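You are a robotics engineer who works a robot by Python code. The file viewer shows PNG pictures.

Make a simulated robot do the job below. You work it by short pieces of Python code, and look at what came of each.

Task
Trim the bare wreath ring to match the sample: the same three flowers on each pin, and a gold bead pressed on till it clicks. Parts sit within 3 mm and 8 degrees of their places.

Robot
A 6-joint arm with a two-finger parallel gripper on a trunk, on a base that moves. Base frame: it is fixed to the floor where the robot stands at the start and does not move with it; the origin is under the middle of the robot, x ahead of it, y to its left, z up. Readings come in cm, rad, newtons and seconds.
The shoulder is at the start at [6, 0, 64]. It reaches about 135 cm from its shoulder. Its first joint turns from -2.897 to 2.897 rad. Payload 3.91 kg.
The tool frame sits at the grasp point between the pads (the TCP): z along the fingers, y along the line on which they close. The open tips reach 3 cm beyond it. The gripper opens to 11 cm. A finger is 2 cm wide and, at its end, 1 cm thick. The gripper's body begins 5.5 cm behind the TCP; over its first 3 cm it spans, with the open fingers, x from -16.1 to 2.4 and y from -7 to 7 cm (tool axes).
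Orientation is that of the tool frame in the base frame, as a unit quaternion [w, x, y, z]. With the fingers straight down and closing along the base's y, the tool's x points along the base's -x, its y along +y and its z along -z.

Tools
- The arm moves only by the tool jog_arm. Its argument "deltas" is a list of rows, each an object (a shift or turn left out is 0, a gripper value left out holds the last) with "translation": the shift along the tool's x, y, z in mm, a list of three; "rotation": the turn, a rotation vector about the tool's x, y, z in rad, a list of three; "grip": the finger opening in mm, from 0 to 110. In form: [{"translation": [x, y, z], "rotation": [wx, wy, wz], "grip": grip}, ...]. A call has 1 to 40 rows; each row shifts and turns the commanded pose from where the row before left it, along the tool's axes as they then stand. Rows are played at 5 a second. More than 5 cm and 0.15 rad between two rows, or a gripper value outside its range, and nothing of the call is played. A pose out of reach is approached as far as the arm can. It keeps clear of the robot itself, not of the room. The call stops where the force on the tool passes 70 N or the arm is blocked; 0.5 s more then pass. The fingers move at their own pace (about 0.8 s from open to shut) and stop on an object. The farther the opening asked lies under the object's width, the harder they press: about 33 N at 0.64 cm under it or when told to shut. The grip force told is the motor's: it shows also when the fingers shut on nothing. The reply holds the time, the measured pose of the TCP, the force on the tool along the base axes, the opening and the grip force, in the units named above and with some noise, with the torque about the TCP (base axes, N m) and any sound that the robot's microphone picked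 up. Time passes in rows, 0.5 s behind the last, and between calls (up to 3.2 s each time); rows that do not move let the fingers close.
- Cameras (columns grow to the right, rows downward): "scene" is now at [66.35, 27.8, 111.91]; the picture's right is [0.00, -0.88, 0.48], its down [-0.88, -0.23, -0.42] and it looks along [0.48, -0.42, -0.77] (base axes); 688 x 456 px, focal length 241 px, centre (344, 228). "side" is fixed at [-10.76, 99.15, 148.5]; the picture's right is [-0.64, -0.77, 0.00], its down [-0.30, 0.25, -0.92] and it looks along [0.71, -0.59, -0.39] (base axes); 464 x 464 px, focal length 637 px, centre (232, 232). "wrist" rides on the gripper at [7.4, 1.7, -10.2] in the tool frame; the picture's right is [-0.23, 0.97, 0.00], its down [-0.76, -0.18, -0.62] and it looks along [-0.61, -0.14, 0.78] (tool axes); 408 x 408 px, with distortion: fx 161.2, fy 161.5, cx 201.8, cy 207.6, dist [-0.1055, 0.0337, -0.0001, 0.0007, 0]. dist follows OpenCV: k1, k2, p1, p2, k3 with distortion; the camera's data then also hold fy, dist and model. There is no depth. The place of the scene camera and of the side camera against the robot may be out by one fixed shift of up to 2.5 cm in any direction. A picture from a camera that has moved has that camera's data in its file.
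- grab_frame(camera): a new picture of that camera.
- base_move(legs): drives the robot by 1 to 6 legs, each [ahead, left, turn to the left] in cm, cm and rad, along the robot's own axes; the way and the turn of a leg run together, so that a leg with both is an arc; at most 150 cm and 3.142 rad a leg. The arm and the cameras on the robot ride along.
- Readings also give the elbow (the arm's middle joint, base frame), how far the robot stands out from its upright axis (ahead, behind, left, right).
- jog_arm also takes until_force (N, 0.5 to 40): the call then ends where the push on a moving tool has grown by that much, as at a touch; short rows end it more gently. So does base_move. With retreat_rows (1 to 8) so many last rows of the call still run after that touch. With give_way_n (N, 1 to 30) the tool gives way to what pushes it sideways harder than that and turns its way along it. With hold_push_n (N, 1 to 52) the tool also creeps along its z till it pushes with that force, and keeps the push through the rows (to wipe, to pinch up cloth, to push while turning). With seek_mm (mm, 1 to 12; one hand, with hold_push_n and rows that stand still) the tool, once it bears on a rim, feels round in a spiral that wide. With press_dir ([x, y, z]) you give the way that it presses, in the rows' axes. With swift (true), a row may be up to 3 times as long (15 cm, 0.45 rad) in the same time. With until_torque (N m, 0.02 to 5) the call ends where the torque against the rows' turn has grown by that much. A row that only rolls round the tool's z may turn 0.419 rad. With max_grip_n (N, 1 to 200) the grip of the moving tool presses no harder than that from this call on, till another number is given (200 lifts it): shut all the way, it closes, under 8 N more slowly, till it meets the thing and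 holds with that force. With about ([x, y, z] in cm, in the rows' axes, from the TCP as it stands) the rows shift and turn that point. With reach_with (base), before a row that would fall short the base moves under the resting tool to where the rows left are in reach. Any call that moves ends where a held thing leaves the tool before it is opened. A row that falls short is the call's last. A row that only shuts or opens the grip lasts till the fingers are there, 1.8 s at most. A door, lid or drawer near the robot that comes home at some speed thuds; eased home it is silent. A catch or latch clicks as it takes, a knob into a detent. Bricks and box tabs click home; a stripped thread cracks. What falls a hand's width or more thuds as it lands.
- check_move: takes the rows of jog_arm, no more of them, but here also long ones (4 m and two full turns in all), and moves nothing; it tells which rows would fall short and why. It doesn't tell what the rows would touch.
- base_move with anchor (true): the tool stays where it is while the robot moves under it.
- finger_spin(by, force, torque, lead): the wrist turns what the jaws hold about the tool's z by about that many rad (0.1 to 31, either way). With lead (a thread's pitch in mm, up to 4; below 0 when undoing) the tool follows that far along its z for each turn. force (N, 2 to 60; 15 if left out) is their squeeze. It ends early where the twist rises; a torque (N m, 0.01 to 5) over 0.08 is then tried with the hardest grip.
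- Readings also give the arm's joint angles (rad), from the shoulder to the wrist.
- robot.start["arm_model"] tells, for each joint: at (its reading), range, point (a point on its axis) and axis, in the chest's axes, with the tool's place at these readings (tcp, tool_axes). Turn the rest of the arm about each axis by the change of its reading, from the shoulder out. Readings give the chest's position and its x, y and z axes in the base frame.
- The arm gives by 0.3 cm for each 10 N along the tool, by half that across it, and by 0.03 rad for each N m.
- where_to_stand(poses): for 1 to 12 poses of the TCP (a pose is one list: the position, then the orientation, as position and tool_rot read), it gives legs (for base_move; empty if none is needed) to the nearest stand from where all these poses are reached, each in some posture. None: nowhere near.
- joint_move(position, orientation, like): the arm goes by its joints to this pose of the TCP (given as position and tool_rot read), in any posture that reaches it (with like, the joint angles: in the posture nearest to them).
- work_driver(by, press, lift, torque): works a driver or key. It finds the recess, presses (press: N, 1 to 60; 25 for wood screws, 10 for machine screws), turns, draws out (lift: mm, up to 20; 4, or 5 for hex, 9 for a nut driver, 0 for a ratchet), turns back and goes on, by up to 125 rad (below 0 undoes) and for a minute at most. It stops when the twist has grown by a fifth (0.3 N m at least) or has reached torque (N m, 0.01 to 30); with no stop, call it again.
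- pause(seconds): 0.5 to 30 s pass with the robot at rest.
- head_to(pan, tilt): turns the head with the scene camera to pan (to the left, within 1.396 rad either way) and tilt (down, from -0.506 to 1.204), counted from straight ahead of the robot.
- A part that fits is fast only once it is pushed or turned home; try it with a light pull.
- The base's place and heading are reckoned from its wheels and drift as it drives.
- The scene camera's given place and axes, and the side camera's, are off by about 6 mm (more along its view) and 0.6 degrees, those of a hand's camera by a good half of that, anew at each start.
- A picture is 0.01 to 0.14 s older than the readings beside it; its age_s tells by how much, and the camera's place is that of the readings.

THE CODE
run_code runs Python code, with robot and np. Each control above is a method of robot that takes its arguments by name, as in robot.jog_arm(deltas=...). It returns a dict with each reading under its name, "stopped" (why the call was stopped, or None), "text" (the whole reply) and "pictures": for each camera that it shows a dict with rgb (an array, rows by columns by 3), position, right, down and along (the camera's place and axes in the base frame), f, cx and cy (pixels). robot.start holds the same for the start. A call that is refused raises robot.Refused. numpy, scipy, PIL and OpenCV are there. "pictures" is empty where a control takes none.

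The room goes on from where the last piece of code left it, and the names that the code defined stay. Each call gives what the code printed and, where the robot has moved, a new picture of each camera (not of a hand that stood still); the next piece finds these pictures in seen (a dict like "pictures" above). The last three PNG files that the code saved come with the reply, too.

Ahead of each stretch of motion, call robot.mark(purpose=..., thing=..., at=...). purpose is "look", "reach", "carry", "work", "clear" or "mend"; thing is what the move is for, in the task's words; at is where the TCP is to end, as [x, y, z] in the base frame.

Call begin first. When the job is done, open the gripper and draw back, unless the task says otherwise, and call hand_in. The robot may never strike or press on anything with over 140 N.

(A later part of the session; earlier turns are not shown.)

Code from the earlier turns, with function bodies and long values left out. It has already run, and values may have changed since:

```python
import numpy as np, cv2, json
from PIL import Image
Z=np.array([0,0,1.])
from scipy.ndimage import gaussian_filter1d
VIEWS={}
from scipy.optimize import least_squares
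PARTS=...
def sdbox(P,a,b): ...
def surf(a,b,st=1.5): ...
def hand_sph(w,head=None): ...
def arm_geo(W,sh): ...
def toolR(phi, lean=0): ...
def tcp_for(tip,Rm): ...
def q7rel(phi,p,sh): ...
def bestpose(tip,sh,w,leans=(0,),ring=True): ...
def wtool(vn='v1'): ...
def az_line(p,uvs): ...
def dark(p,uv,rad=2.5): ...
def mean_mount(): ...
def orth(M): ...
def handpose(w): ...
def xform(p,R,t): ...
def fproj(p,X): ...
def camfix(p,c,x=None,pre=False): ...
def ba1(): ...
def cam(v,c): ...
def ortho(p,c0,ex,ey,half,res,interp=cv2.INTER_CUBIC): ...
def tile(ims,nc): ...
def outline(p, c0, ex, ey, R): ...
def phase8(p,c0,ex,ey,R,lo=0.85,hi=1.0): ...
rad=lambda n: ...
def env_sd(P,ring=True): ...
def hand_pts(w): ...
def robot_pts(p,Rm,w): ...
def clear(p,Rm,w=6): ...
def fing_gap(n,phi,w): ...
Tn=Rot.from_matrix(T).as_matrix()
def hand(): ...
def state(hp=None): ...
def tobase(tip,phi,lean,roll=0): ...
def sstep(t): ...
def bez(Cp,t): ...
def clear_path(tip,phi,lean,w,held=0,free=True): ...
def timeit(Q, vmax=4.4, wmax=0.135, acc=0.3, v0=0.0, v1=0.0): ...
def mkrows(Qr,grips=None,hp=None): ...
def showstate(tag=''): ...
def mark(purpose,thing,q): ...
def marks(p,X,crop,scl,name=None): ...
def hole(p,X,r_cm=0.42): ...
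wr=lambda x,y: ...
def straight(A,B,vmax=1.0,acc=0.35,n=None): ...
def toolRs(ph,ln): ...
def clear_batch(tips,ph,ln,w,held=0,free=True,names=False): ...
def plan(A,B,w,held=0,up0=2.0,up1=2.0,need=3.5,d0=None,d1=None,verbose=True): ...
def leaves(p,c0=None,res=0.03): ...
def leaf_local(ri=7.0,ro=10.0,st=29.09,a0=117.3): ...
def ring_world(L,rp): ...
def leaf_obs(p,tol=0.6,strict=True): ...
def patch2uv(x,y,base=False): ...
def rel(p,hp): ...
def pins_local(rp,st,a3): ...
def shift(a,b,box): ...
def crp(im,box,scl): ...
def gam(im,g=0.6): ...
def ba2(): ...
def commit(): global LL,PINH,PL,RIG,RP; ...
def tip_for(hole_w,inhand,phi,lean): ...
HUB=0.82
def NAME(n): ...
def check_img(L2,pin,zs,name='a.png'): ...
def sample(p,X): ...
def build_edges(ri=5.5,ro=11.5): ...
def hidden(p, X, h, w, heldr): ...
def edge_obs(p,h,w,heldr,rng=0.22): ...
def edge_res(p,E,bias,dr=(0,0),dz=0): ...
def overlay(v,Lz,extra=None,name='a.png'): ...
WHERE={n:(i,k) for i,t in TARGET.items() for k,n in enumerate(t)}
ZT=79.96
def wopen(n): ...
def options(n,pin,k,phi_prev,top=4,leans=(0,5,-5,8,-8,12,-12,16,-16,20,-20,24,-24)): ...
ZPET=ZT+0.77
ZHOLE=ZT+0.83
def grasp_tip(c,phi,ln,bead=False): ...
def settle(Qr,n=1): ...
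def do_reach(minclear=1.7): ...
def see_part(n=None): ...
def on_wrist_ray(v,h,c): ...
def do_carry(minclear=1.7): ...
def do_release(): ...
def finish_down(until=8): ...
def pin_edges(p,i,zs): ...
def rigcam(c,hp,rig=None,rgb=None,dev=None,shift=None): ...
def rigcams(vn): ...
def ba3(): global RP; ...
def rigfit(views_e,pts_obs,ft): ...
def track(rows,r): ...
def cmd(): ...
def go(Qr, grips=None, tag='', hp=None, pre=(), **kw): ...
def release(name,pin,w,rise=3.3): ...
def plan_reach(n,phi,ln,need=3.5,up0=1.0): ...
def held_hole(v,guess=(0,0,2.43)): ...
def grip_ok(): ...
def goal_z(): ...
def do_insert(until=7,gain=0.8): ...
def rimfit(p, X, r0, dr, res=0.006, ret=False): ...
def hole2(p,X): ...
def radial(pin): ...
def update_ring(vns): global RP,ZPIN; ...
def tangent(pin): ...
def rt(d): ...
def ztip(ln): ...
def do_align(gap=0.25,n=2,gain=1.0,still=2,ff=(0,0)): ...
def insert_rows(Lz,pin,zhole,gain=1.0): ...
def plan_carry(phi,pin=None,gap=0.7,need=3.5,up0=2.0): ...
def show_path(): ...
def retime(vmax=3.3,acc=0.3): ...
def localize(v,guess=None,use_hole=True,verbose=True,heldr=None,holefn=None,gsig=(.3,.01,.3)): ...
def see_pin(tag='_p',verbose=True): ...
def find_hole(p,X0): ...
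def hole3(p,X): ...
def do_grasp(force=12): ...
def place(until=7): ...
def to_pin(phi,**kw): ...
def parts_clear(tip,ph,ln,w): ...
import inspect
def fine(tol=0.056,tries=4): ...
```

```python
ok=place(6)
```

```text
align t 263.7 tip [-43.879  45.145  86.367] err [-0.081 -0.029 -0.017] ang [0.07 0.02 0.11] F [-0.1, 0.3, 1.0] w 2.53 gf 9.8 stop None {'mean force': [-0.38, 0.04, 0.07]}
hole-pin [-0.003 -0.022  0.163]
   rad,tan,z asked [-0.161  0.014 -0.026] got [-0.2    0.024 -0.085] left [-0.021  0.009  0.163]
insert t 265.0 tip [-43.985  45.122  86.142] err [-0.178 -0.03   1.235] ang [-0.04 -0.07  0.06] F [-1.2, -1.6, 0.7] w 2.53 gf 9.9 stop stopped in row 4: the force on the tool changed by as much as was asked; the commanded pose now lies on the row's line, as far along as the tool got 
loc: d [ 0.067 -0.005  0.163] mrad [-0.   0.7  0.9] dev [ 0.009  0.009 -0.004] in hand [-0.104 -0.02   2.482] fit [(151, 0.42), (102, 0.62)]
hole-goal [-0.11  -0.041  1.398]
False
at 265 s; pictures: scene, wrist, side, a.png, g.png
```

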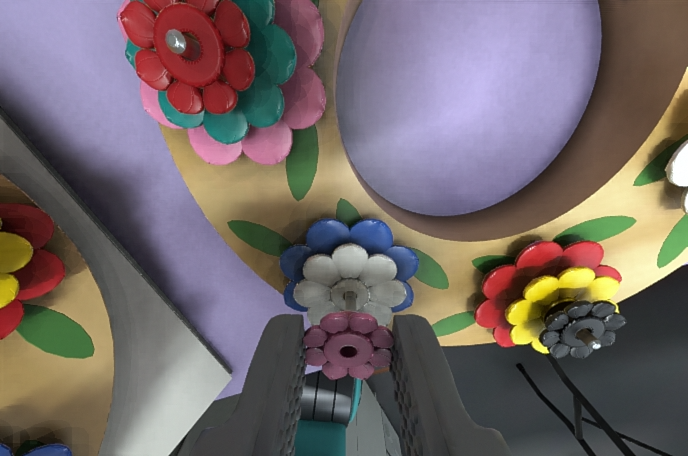

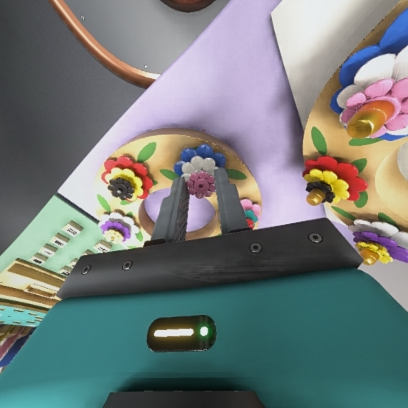

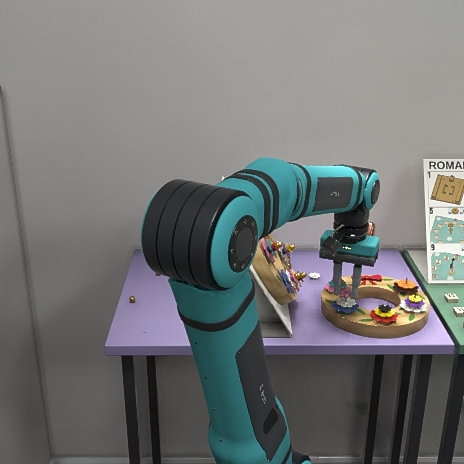

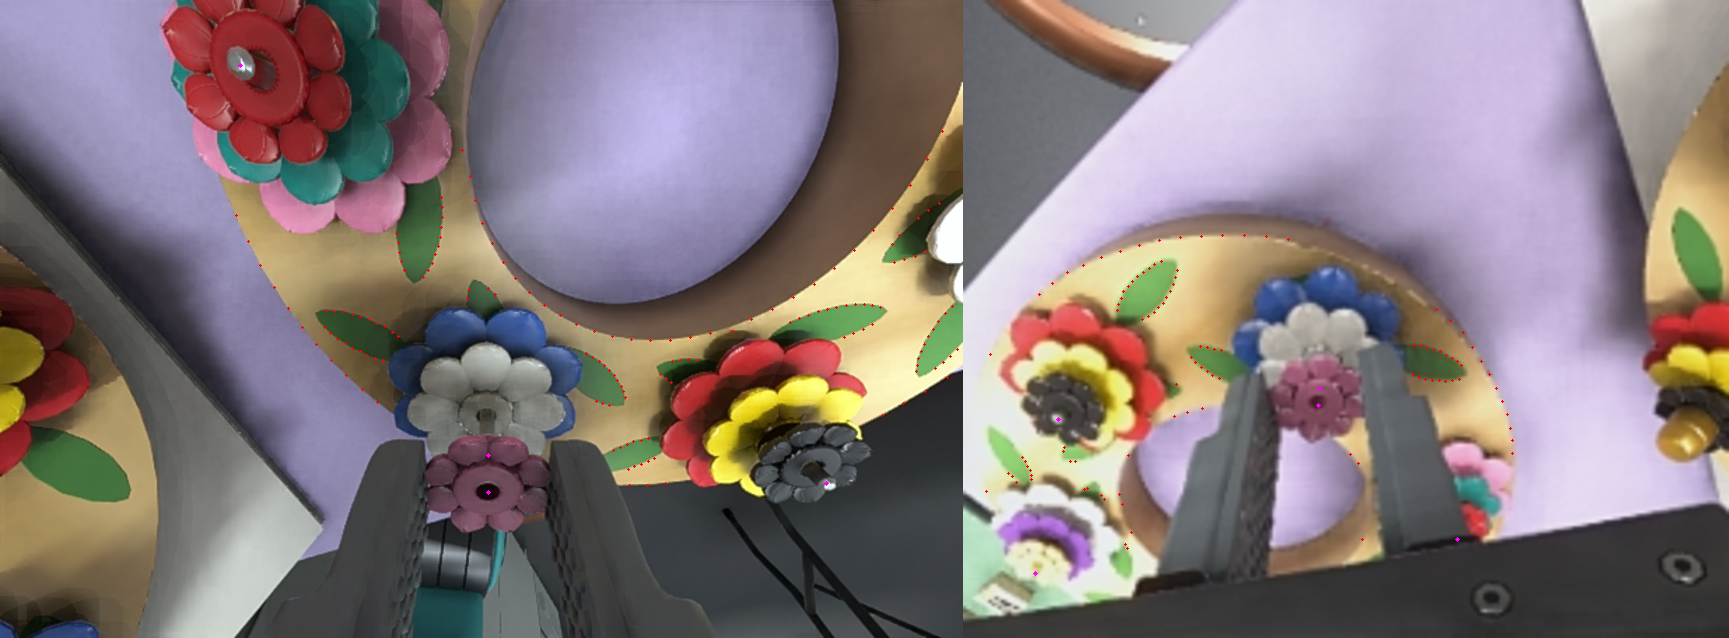

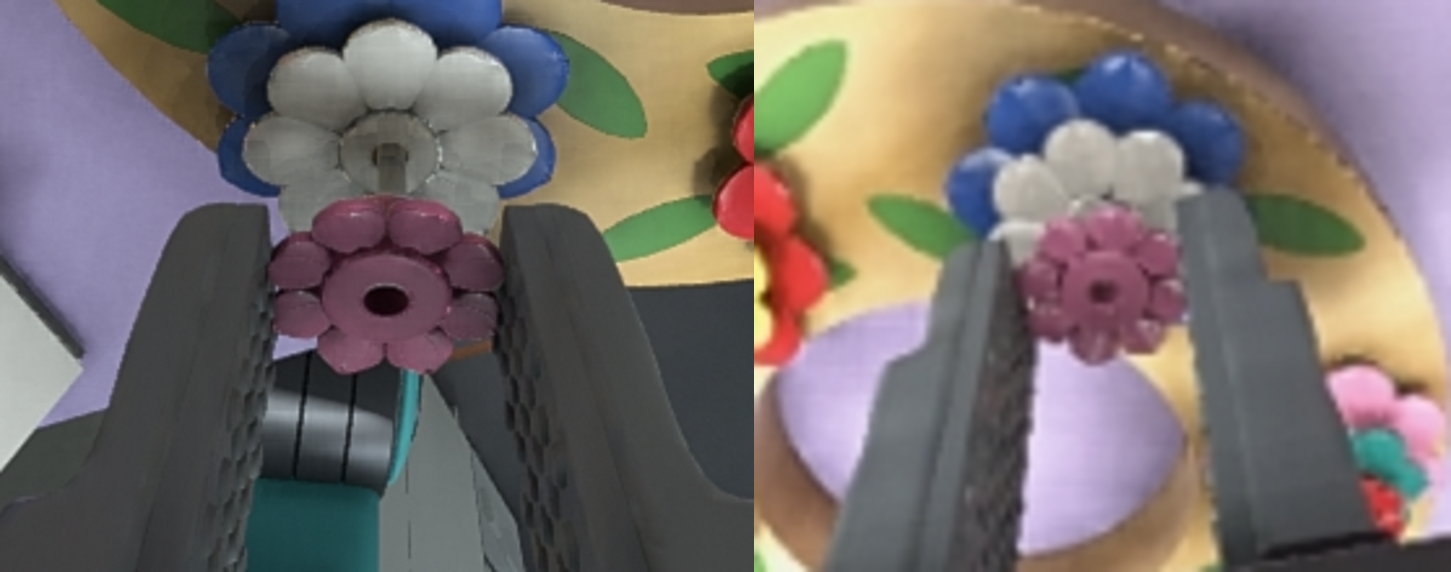

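```python
see_pin('_s');ok=place(6)
```

```text
loc: d [ 0.064 -0.005  0.168] mrad [-0.   0.5  0.9] dev [0.007 0.004 0.001] in hand [-0.098 -0.018  2.472] fit [(152, 0.41), (103, 0.57), array([ 0.8, -0.1]), array([ 3.3, -0.2])]
hole-pin [-0.118 -0.047  0.16 ]
align t 265.7 tip [-43.811  45.222  86.226] err [ 0.028  0.074 -0.091] ang [-0.    0.03  0.04] F [0.6, -0.6, -0.1] w 2.53 gf 9.9 stop None {'mean force': [0.3, -0.4, -0.22]}
hole-pin [ 0.004 -0.067  0.183]
   rad,tan,z asked [0.07  0.053 0.007] got [0.046 0.115 0.023] left [-0.055  0.038  0.183]
align t 266.4 tip [-43.893  45.394  86.367] err [-0.091  0.249  0.034] ang [ 0.04 -0.02  0.14] F [0.2, 0.0, 0.9] w 2.53 gf 9.8 stop None {'mean force': [0.34, 0.09, 0.12]}
hole-pin [0.001 0.097 0.203]
   rad,tan,z asked [ 0.039 -0.027  0.   ] got [ 0.139 -0.087  0.02 ] left [ 0.084 -0.049  0.203]
align t 267.1 tip [-43.926  45.241  86.473] err [-0.124  0.046  0.117] ang [ 0.1  -0.07  0.04] F [-0.5, -0.1, 0.4] w 2.53 gf 9.8 stop None {'mean force': [-0.13, 0.53, 0.06]}
hole-pin [0.003 0.029 0.24 ]
   rad,tan,z asked [-0.059  0.034  0.   ] got [-0.058  0.036  0.037] left [ 0.026 -0.013  0.24 ]
insert t 268.9 tip [-43.847  45.149  84.956] err [-0.043 -0.019  0.055] ang [ 0.01 -0.1   0.05] F [2.7, -1.8, 2.1] w 2.53 gf 10.1 stop None 
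loc: d [ 0.058 -0.024  0.002] mrad [ 1.1 -0.6 -0.9] dev [0.003 0.01  0.003] in hand [-0.097 -0.02   2.477] fit [(126, 0.41), (102, 0.67)]
hole-goal [ 0.013 -0.04   0.057]
True
release t 270.2 tip [-43.784  45.074  86.429] err [ 0.094 -0.113 -0.137] ang [ 0.5  -0.07 -0.01] F [0.0, 1.6, -0.3] w 3.92 gf 0.1 stop None 
loc: d [ 0.053 -0.08   0.043] mrad [ 1.1  1.2 -2.8] dev [0.002 0.002 0.025] in hand [-0.   -0.02  2.5 ] fit [(148, 0.38), (104, 0.67)]
phase [[33.67, 0.04], [40.23, 0.06]]
at 270 s; pictures: scene, wrist, side, g.png, a.png
```

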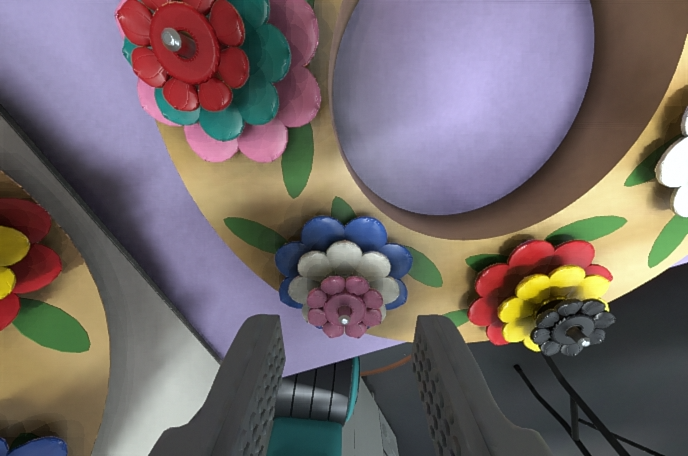

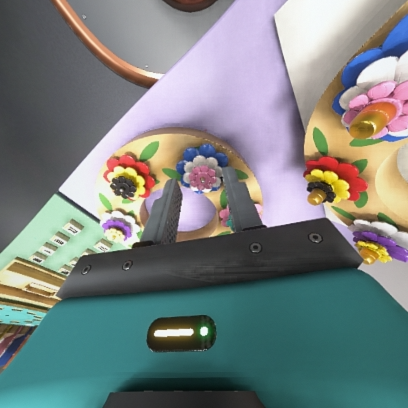

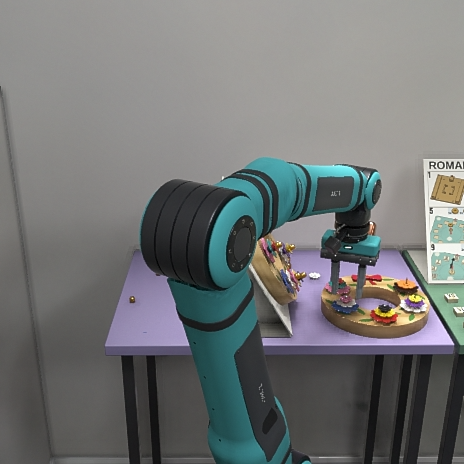

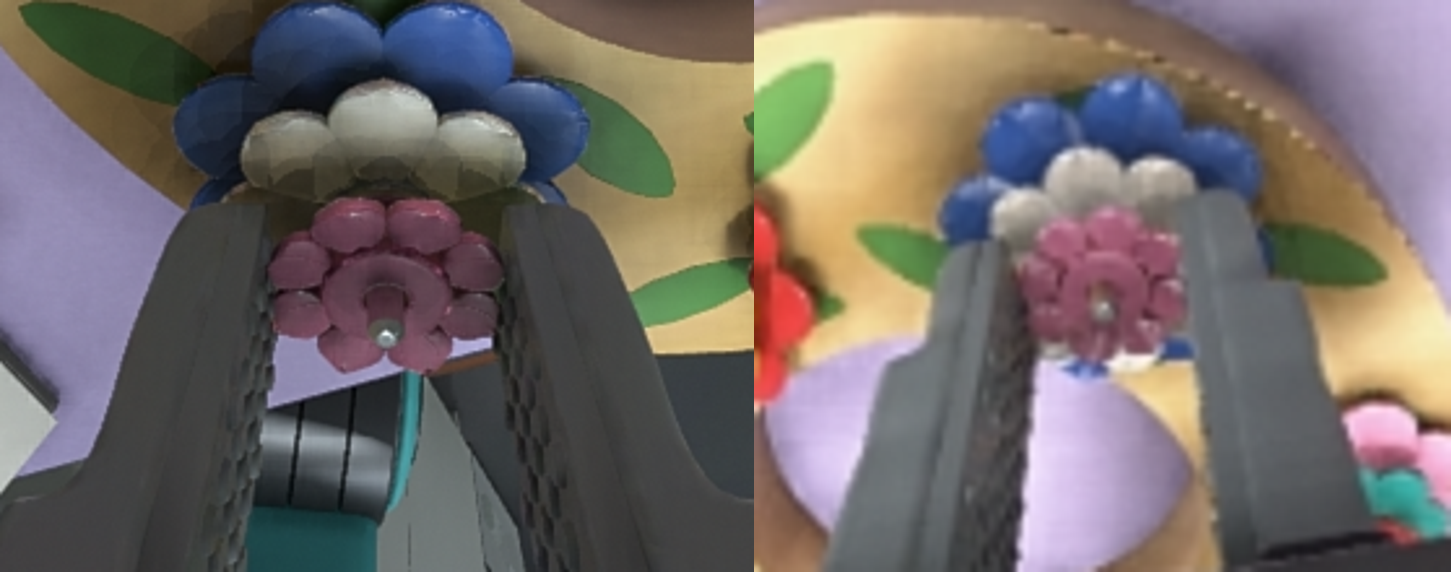

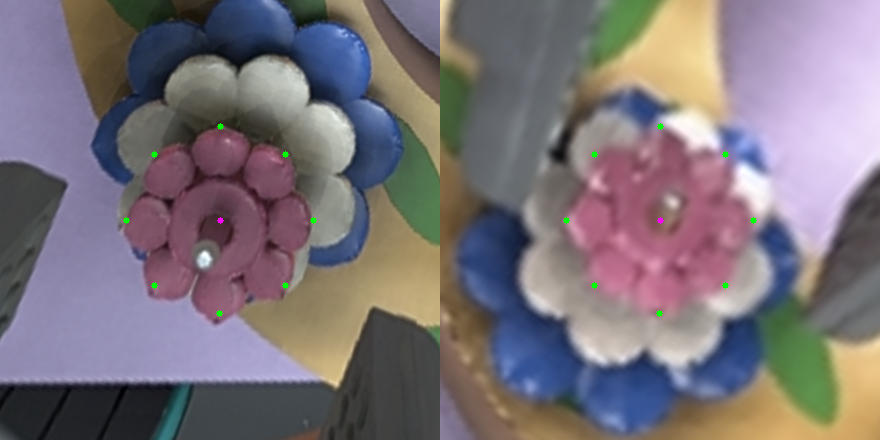

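```python
print(options('whiteS',*WHERE['whiteS'],state()[1],5));plan_reach('whiteS',-79.4,7);show_path()
```

```text
[(1.65, -79.4, 5.0, -67.5, 2.5, 'wcam-sring', 6.1), (1.95, -79.4, 5.0, -112.5, 2.5, 'wcam-sring', 7.4), (2.01, -79.4, 8.0, -67.5, 3.3, 'wcam-sring', 5.8), (2.02, -34.4, 12.0, -22.5, 2.4, 'wcam-sflow', 4.2), (2.28, -79.4, 5.0, -22.5, 2.5, 'wcam-sring', 6.0)]
plan: L 26 ends 2.0 3.6 min 2.0 fing-ring at 0 mid 4.4 all 3.5 wcam-sflow top 91.8
15 rows; every row is in reach
[-43.8  45.1  87.3] [-22.   0.] 5.4 body-sflow
[-44.   45.8  89.1] [-23.   0.] 5.9 fing-sflow
[-44.4  48.3  91. ] [-28.   1.] 5.6 fing-sflow
[-45.   51.1  91.8] [-35.   2.] 5.2 fing-sflow
[-45.4  53.6  91.8] [-43.   3.] 5.3 fing-sflow
[-45.8  55.8  91.4] [-50.   4.] 4.9 fing-sflow
[-46.3  58.   90.7] [-58.   5.] 4.4 fing-sflow
[-46.7  60.2  89.7] [-65.   6.] 4.8 wcam-sflow
[-47.1  62.4  88.2] [-72.   6.] 3.8 wcam-sflow
[-47.5  64.4  86.1] [-78.   7.] 3.5 wcam-sflow
[-47.8  65.3  84. ] [-79.   7.] 3.6 wcam-sflow
[-47.8  65.3  82.6] [-79.   7.] 3.6 wcam-sflow
[-47.8  65.3  82. ] [-79.   7.] 3.7 wcam-sflow
[-47.8  65.3  82. ] [-79.   7.] 3.7 wcam-sflow
[-47.8  65.3  82. ] [-79.   7.] 3.7 wcam-sflow
at 270 s; pictures: scene, wrist, side
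```

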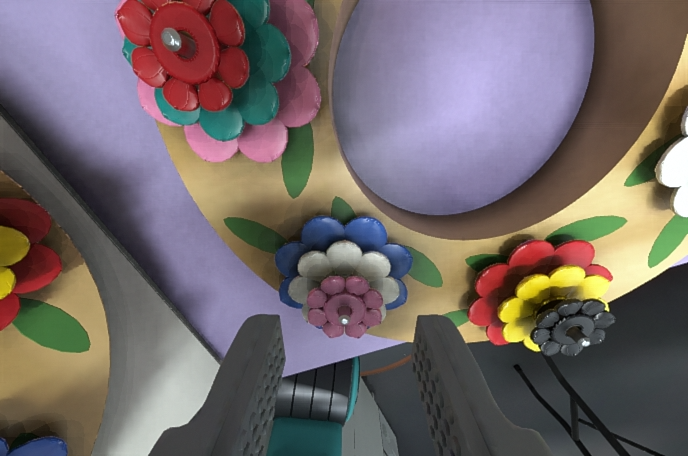

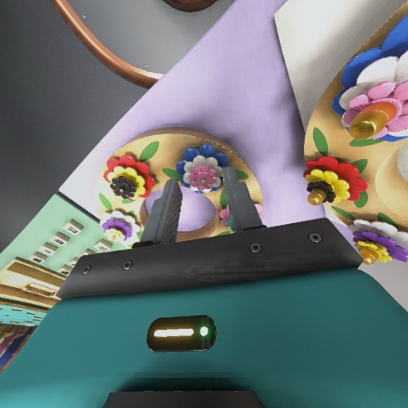

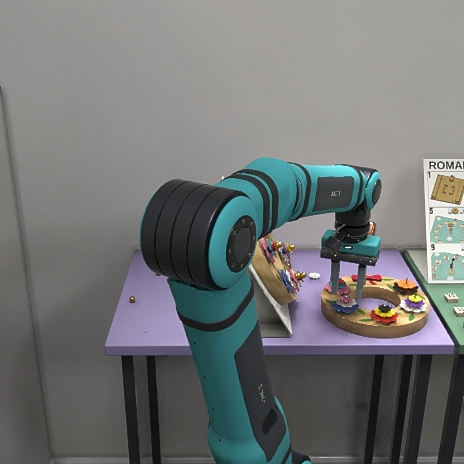

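```python
do_reach();see_part()
```

```text
reach t 273.6 tip [-47.612  65.373  82.231] err [0.156 0.025 0.191] ang [ 0.15  0.06 -0.27] F [0.6, -0.5, 0.3] w 3.92 gf 0.0 stop None {'mean force': [0.03, 0.17, -0.01]}
part whiteS [0.085 0.082 0.012] [0.01, 0.01] phase [[32.96, 0.19], [33.47, 0.17]] map 33.1
at 274 s; pictures: scene, wrist, side, p.png
```

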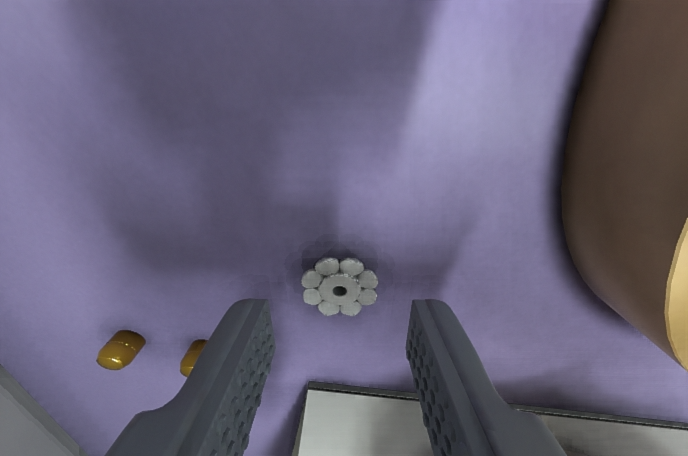

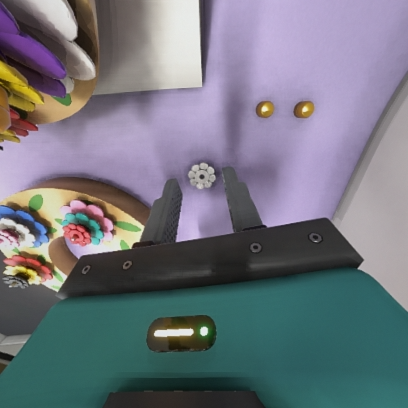

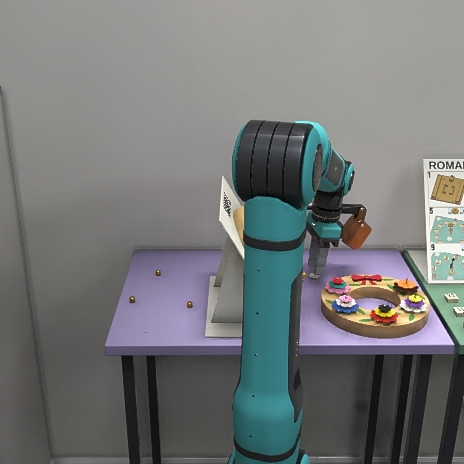

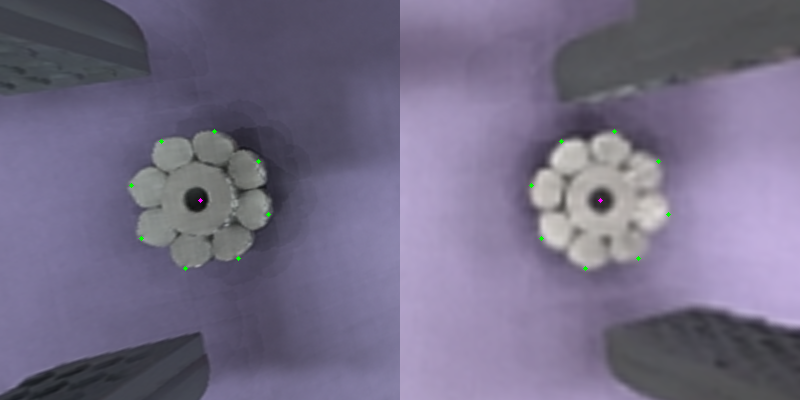

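```python
to_pin(-67.5)
```

```text
grasp t 276.1 tip [-47.861  65.41   80.225] err [-0.178 -0.019 -0.252] ang [0.09 0.06 0.09] F [0.4, 0.0, 0.8] w 2.52 gf 10.0 stop None {'mean force': [-0.07, -0.04, 0.04]}
held [-0.066 -0.018  2.498] [0.02, 0.02] expected [ 0.007 -0.02   2.547]
plan: L 28 ends 3.2 4.8 min 3.2 fing-table at 0 mid 8.6 all 3.0 wcam-sring top 92.8
14 rows; every row is in reach
carry t 279.0 tip [-29.06   53.549  86.84 ] err [ 0.072  0.032 -0.048] ang [ 0.2   0.13 -0.08] F [0.1, -0.1, 0.3] w 2.52 gf 9.3 stop None {'mean force': [0.12, -0.18, -0.34]}
loc: d [-0.004 -0.089 -0.026] mrad [ 1.8  0.3 -0.1] dev [-0.004 -0.029  0.05 ] in hand [-0.106 -0.024  2.517] fit [(166, 0.6), (155, 0.58), array([-0.2,  0.4]), array([ 0.6, -0.3])]
hole-pin [-0.006 -0.024  0.602]
align t 279.9 tip [-29.114  53.706  86.326] err [-0.077  0.229 -0.106] ang [ 0.12 -0.06 -0.09] F [0.0, 0.3, -0.4] w 2.52 gf 10.0 stop None {'mean force': [0.19, 0.21, 0.08]}
hole-pin [-0.003  0.021  0.259]
   rad,tan,z asked [ 0.036  0.009 -0.382] got [ 0.035 -0.027 -0.343] left [ 0.014 -0.015  0.259]
at 280 s; pictures: scene, wrist, side, g.png, a.png
```

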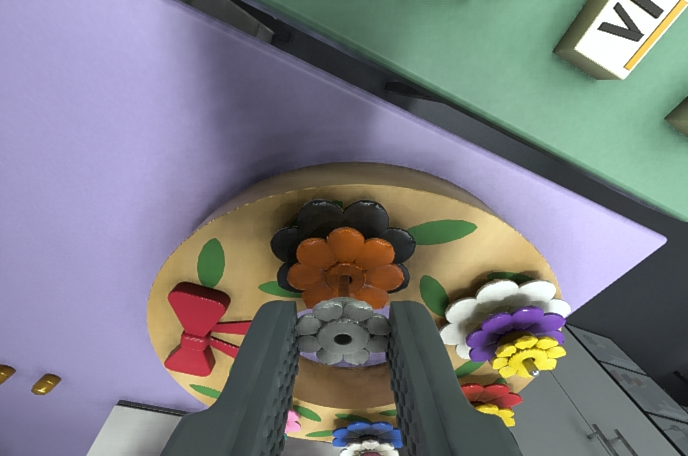

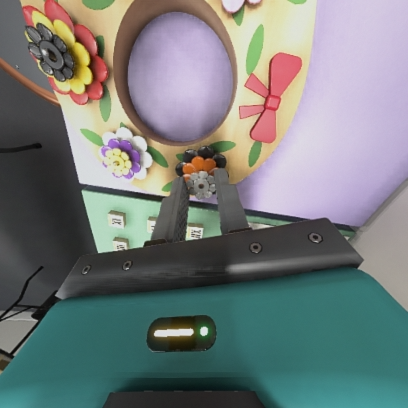

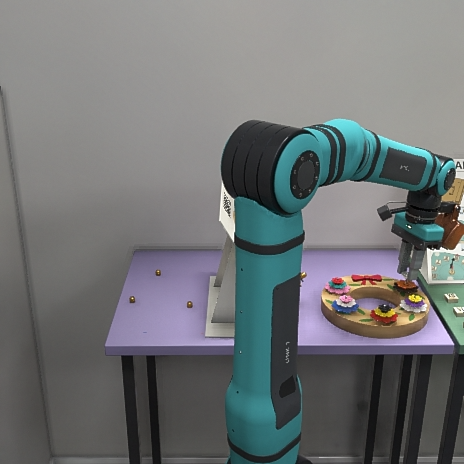

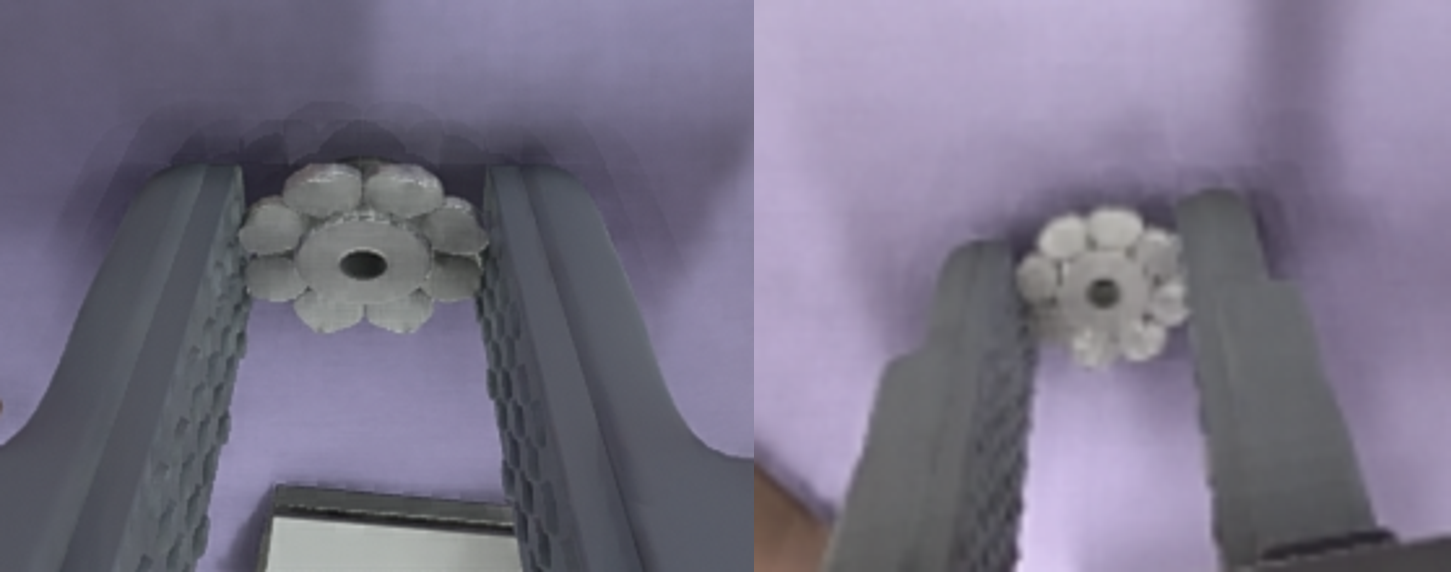

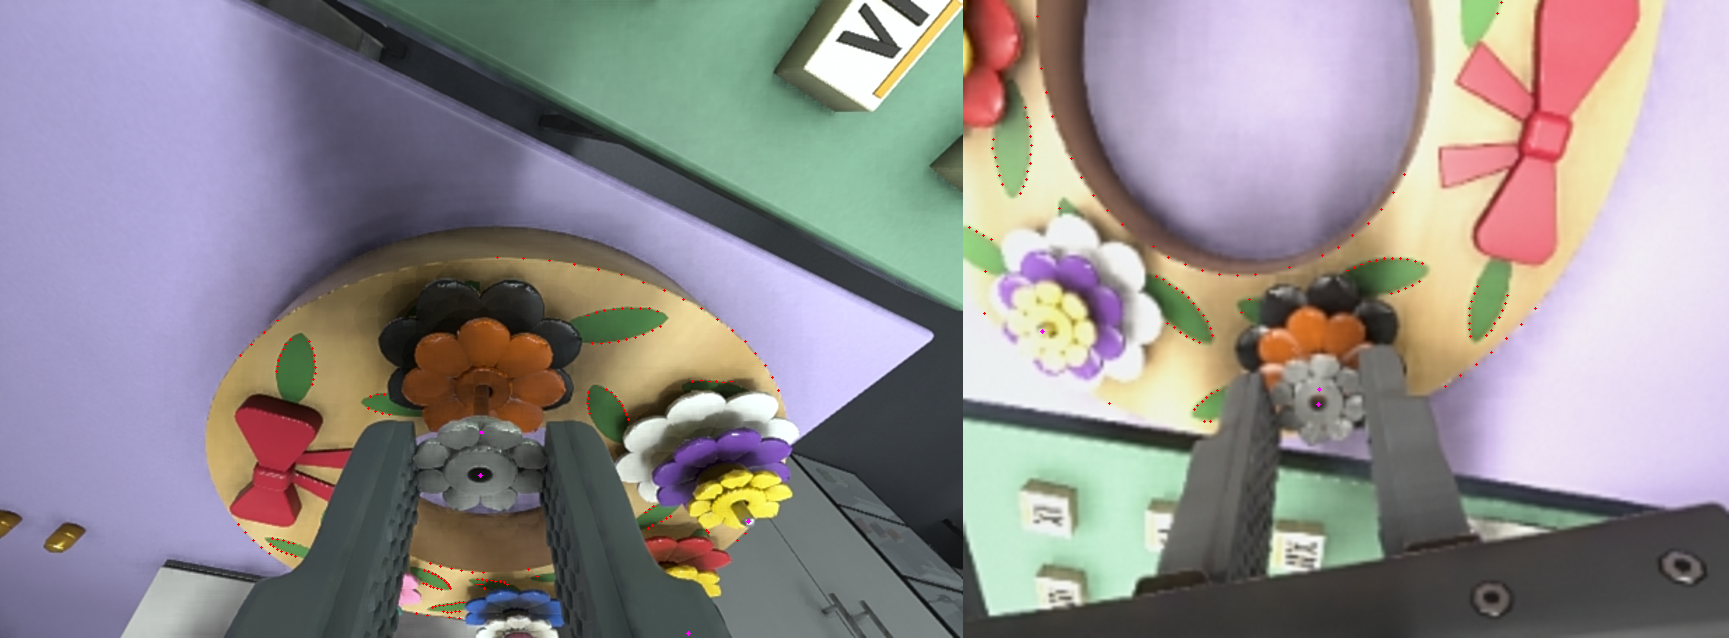

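```python
ok=place(6)
```

```text
insert t 281.7 tip [-29.09   53.553  84.948] err [-0.029  0.07  -0.01 ] ang [ 0.   -0.01 -0.04] F [-0.6, -0.2, 0.5] w 2.52 gf 9.3 stop None 
loc: d [ 0.077 -0.013  0.097] mrad [0.3 0.1 0.6] dev [ 0.007 -0.018  0.048] in hand [-0.105 -0.02   2.517] fit [(116, 0.84), (142, 0.56)]
hole-goal [0.046 0.063 0.088]
True
release t 283.0 tip [-29.045  53.764  86.72 ] err [0.039 0.181 0.14 ] ang [ 0.2   0.09 -0.04] F [0.0, 0.6, 0.5] w 3.94 gf 0.2 stop None 
loc: d [-0.015 -0.228 -0.094] mrad [ 0.9  0.5 -1.6] dev [-0.006 -0.029  0.054] in hand [ 0.   -0.02  2.5 ] fit [(176, 0.77), (150, 0.54)]
phase [[1.38, 0.1], [0.08, 0.14]]
at 283 s; pictures: scene, wrist, side, g.png, a.png
```

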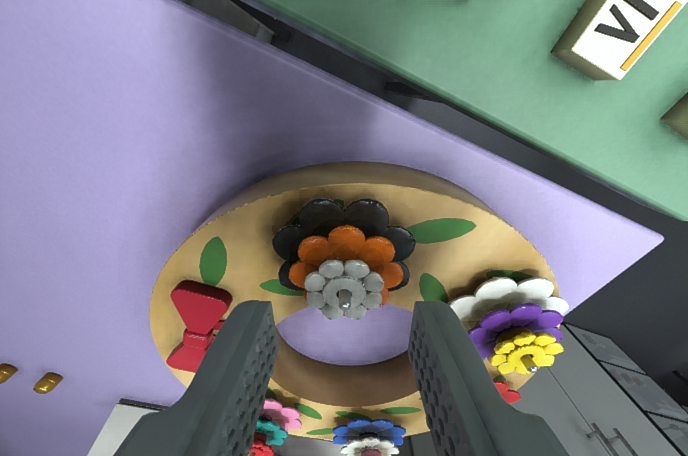

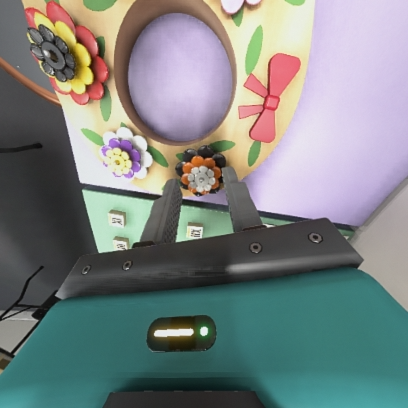

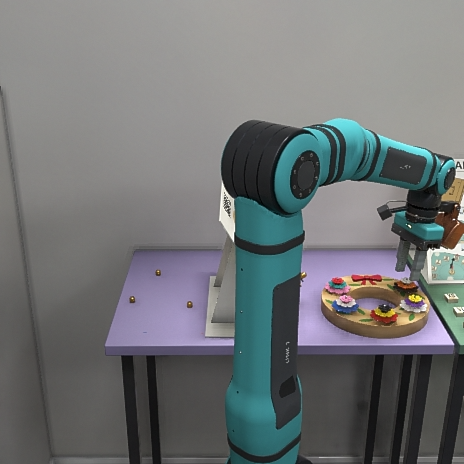

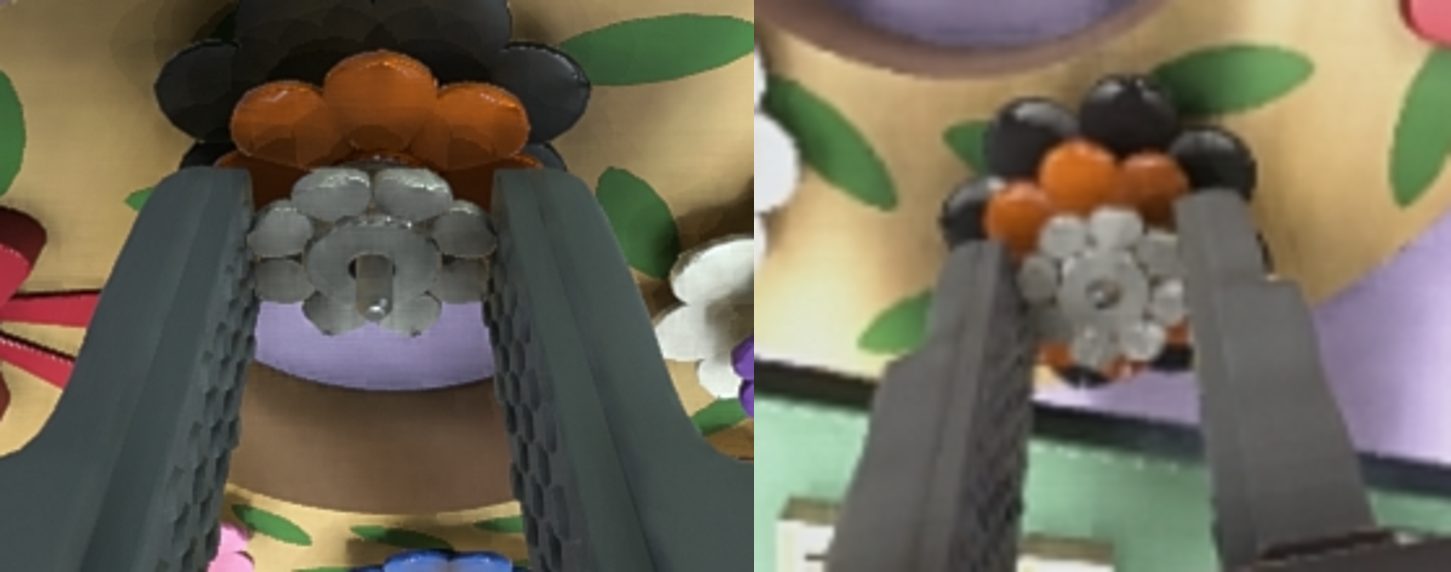

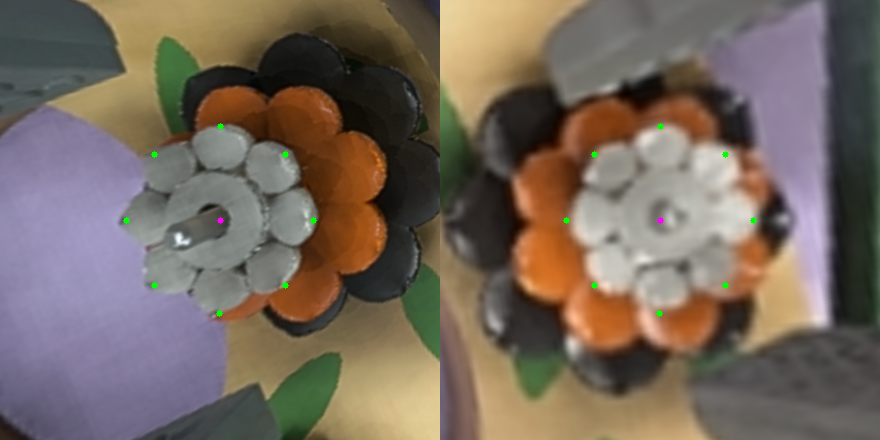

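```python
ims=[]
def beadcrop(p,X,half=1.4,out=360):
    q=fproj(p,X)[0];z=(X-p['position'])@np.array(p['along']);hp=half*p['f']/z*1.15
    M=np.array([[out/(2*hp),0,out/2-q[0]*out/(2*hp)],[0,out/(2*hp),out/2-q[1]*out/(2*hp)]]);return cv2.warpAffine(p['rgb'],M,(out,out),flags=cv2.INTER_CUBIC),M
for vn,b,ci in (('pinkS_g','bead1',0),('pinkS_h','bead1',0),('blackS_h','bead1',0),('yellowS_h','bead3',0),('whiteS_h','bead4',0),('yellowM_g','bead5',0),('whiteS_h','bead5',1),('yellowS_h','bead3',1)):
    p=rigcams(vn)[ci];ims.append(gam(beadcrop(p,Tn.T@np.r_[PARTS[b],80.6])[0],.8))
Image.fromarray(np.vstack([np.hstack(ims[:4]),np.hstack(ims[4:])])).save('b.png');print(list(VIEWS));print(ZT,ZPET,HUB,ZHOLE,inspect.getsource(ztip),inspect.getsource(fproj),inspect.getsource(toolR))
```

```text
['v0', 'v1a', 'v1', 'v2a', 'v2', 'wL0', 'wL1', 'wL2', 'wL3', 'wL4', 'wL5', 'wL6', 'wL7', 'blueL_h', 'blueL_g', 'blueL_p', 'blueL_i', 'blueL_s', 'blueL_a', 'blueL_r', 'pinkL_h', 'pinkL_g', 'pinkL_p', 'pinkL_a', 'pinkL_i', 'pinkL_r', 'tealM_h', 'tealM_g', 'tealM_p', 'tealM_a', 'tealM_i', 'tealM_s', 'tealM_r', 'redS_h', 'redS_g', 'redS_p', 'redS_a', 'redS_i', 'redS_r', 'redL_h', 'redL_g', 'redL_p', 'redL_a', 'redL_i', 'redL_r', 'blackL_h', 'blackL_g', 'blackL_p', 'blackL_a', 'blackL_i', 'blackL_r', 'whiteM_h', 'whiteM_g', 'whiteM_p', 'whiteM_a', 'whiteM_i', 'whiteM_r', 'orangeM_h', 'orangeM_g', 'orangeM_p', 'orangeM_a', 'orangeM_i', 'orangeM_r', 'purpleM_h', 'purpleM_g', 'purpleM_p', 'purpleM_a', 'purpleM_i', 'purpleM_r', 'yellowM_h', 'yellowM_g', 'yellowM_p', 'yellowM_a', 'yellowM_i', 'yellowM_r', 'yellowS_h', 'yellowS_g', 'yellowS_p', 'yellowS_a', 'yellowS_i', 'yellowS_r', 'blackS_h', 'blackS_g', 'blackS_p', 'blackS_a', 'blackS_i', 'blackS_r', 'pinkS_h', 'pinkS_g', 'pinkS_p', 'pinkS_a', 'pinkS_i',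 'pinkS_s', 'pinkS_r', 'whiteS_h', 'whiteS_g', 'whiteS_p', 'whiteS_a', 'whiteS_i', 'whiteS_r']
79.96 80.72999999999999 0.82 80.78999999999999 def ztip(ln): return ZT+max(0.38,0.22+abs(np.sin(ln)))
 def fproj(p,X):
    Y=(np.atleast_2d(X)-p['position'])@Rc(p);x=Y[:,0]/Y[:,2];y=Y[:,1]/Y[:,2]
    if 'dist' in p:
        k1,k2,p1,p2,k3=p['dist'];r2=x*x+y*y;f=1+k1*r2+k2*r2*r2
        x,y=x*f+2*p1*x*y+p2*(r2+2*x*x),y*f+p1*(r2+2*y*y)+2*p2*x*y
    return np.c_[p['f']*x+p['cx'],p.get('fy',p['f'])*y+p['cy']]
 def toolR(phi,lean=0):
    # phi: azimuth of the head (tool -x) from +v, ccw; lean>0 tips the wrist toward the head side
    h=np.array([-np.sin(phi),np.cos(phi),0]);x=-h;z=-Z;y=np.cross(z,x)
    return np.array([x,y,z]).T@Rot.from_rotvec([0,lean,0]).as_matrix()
at 283 s; pictures: b.png
```

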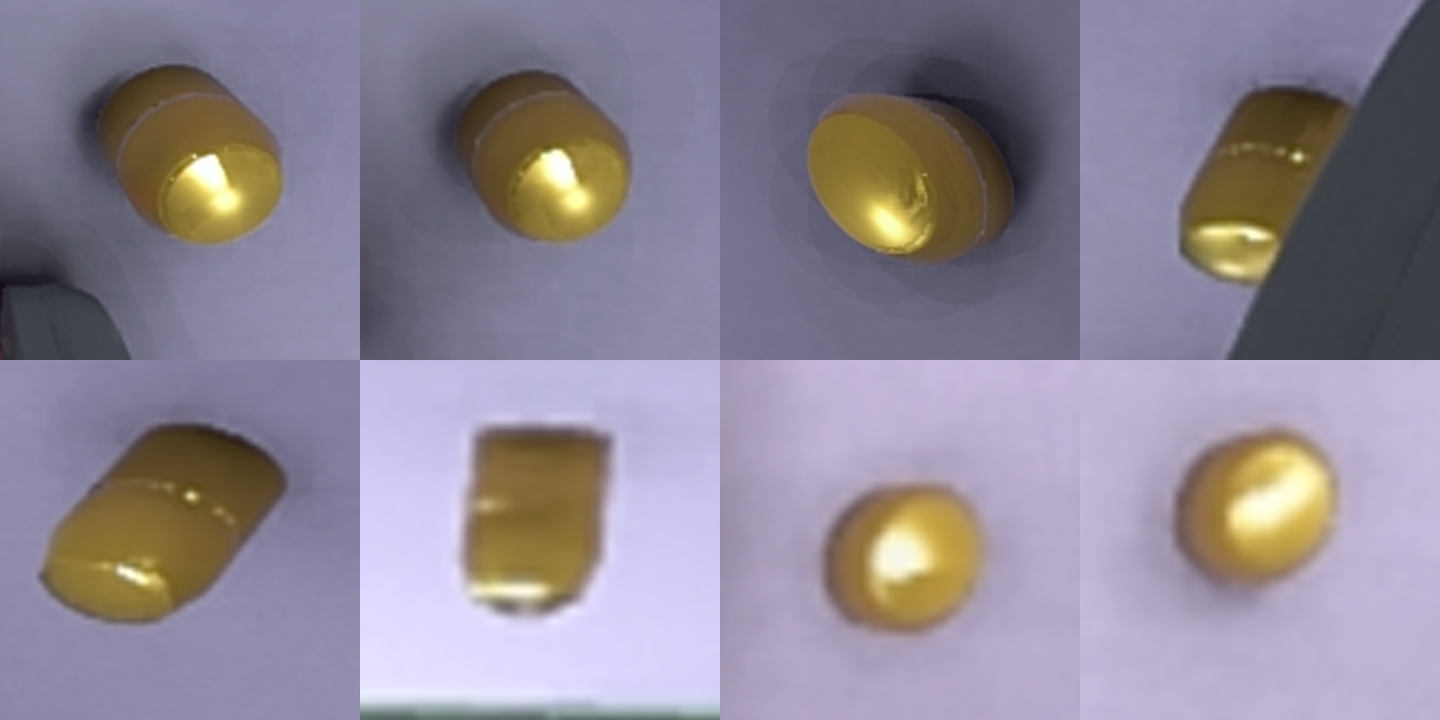

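```python
from scipy.spatial import ConvexHull
TH=np.radians(np.arange(0,360,6))
def bead_pts(B,ax,prof):
    ax=ax/np.linalg.norm(ax);e1=np.cross(ax,[0,1,0.]);e1/=np.linalg.norm(e1);e2=np.cross(ax,e1);C=np.cos(TH)[:,None]*e1+np.sin(TH)[:,None]*e2
    return np.vstack([B+ax*z+r*C for r,z in prof])
def gold(rgb):
    I=rgb.astype(np.float32);return (I[...,0]-I[...,2])/(I.sum(2)/3+25)
def sil_obs(p,B,ax,prof,rng=4,N=60,mask=None):
    q=fproj(p,bead_pts(B,ax,prof));an=np.arange(N)*2*np.pi/N;n=np.c_[np.cos(an),np.sin(an)]
    H=q[ConvexHull(q).vertices];H=np.vstack([H,H[0]]);s_=np.r_[0,np.cumsum(np.linalg.norm(np.diff(H,axis=0),axis=1))];t=np.arange(N)*s_[-1]/N
    at=lambda t:np.c_[np.interp(t%s_[-1],s_,H[:,0]),np.interp(t%s_[-1],s_,H[:,1])];P=at(t);T=at(t+.7)-at(t-.7);T/=np.linalg.norm(T,axis=1)[:,None];n=np.c_[T[:,1],-T[:,0]]
    if ((P-P.mean(0))*n).sum()<0: n=-n
    d=np.arange(-rng,rng+.01,.2);S=(P[:,None]+n[:,None]*d[None,:,None]).astype(np.float32)
    I=cv2.remap(p['rgb'].astype(np.float32),S[...,0],S[...,1],cv2.INTER_LINEAR);G=I[...,0]-I[...,2]
    g=-np.gradient(gaussian_filter1d(G,2,axis=1),axis=1);j=g.argmax(1);gm=g.max(1);wv=np.clip(g-.5*gm[:,None],0,None)*(np.abs(d[None]-d[j][:,None])<1.5);e=(wv*d).sum(1)/(wv.sum(1)+1e-9)
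    ok=(gm>0.35*np.median(gm))&(j>1)&(j<len(d)-2)&(S[:,:,0].min(1)>1)&(S[:,:,1].min(1)>1)&(S[:,:,0].max(1)<p['rgb'].shape[1]-2)&(S[:,:,1].max(1)<p['rgb'].shape[0]-2)
    E=P+n*e[:,None]
    if mask is not None: ok&=~mask(E,n)
    return E[ok],n[ok]
def sil_res(p,B,ax,prof,ob):
    E,n=ob;q=fproj(p,bead_pts(B,ax,prof));return (q@n.T).max(0)-(E*n).sum(1)
mkprof=lambda t:[(t[0],0),(t[0],t[1]),(t[2],t[3]),(t[4],t[5]),(0.01,t[6])]
SETS=[('pinkS_g','bead1',0),('pinkS_h','bead1',0),('blackS_h','bead1',0),('whiteS_h','bead4',0),('whiteS_g','bead4',0),('yellowM_g','bead5',0),('yellowM_g','bead4',0),('whiteS_h','bead5',1),('whiteS_h','bead4',1),('yellowS_h','bead3',1),('pinkS_h','bead2',1),('blackS_h','bead2',1)]
CS=[rigcams(vn)[ci] for vn,b,ci in SETS];t0=np.array([.6,.6,.58,1.0,.45,1.35,1.5]);x=np.r_[t0,np.zeros(3*len(SETS))]
Bs=lambda x,i:Tn.T@(np.r_[PARTS[SETS[i][1]],ZT]+x[7+3*i:10+3*i])
for it,rng in enumerate((7,4,2.5,2)):
    obs=[sil_obs(p,Bs(x,i),Z,mkprof(x),rng) for i,p in enumerate(CS)]
    f=lambda x:np.concatenate([sil_res(p,Bs(x,i),Z,mkprof(x),obs[i])/.3 for i,p in enumerate(CS)]+[(x[7:].reshape(-1,3)/[.2,.2,.04]).ravel(),(x[:7]-t0)/.3])
    o=least_squares(f,x,loss='soft_l1',x_scale=.05,diff_step=None);x=o.x
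print(x[:7].round(3));BPROF=mkprof(x[:7]);ims=[]
for i,p in enumerate(CS):
    print(SETS[i],x[7+3*i:10+3*i],len(obs[i][0]),np.std(sil_res(p,Bs(x,i),Z,BPROF,obs[i])).round(2))
    im,M=beadcrop(p,Bs(x,i)+Z*.7);im=gam(im,.8).copy();q=fproj(p,bead_pts(Bs(x,i),Z,BPROF))@M[:,:2].T+M[:,2]
    for a in q[::2]: cv2.circle(im,tuple(int(round(t)) for t in a),1,(0,255,0),-1)
    ims.append(im)
Image.fromarray(np.vstack([np.hstack(ims[:4]),np.hstack(ims[4:8]),np.hstack(ims[8:])])).save('b.png')
```

```text
[0.601 0.767 0.487 1.102 0.206 1.217 1.243]
('pinkS_g', 'bead1', 0) [0.171 0.271 0.199] 60 0.17
('pinkS_h', 'bead1', 0) [0.117 0.258 0.24 ] 60 0.14
('blackS_h', 'bead1', 0) [0.141 0.126 0.202] 58 0.37
('whiteS_h', 'bead4', 0) [ 0.484 -0.093  0.24 ] 60 0.14
('whiteS_g', 'bead4', 0) [ 0.485 -0.255  0.1  ] 60 0.16
('yellowM_g', 'bead5', 0) [ 0.401 -0.121 -0.136] 60 0.12
('yellowM_g', 'bead4', 0) [ 0.297 -0.092 -0.109] 60 0.13
('whiteS_h', 'bead5', 1) [ 0.173  0.196 -0.193] 60 0.11
('whiteS_h', 'bead4', 1) [ 0.154  0.134 -0.007] 60 0.12
('yellowS_h', 'bead3', 1) [ 0.184 -0.214 -0.272] 60 0.13
('pinkS_h', 'bead2', 1) [0.058 0.24  0.249] 60 0.17
('blackS_h', 'bead2', 1) [ 0.082 -0.033 -0.003] 60 0.08
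at 283 s; pictures: b.png
```

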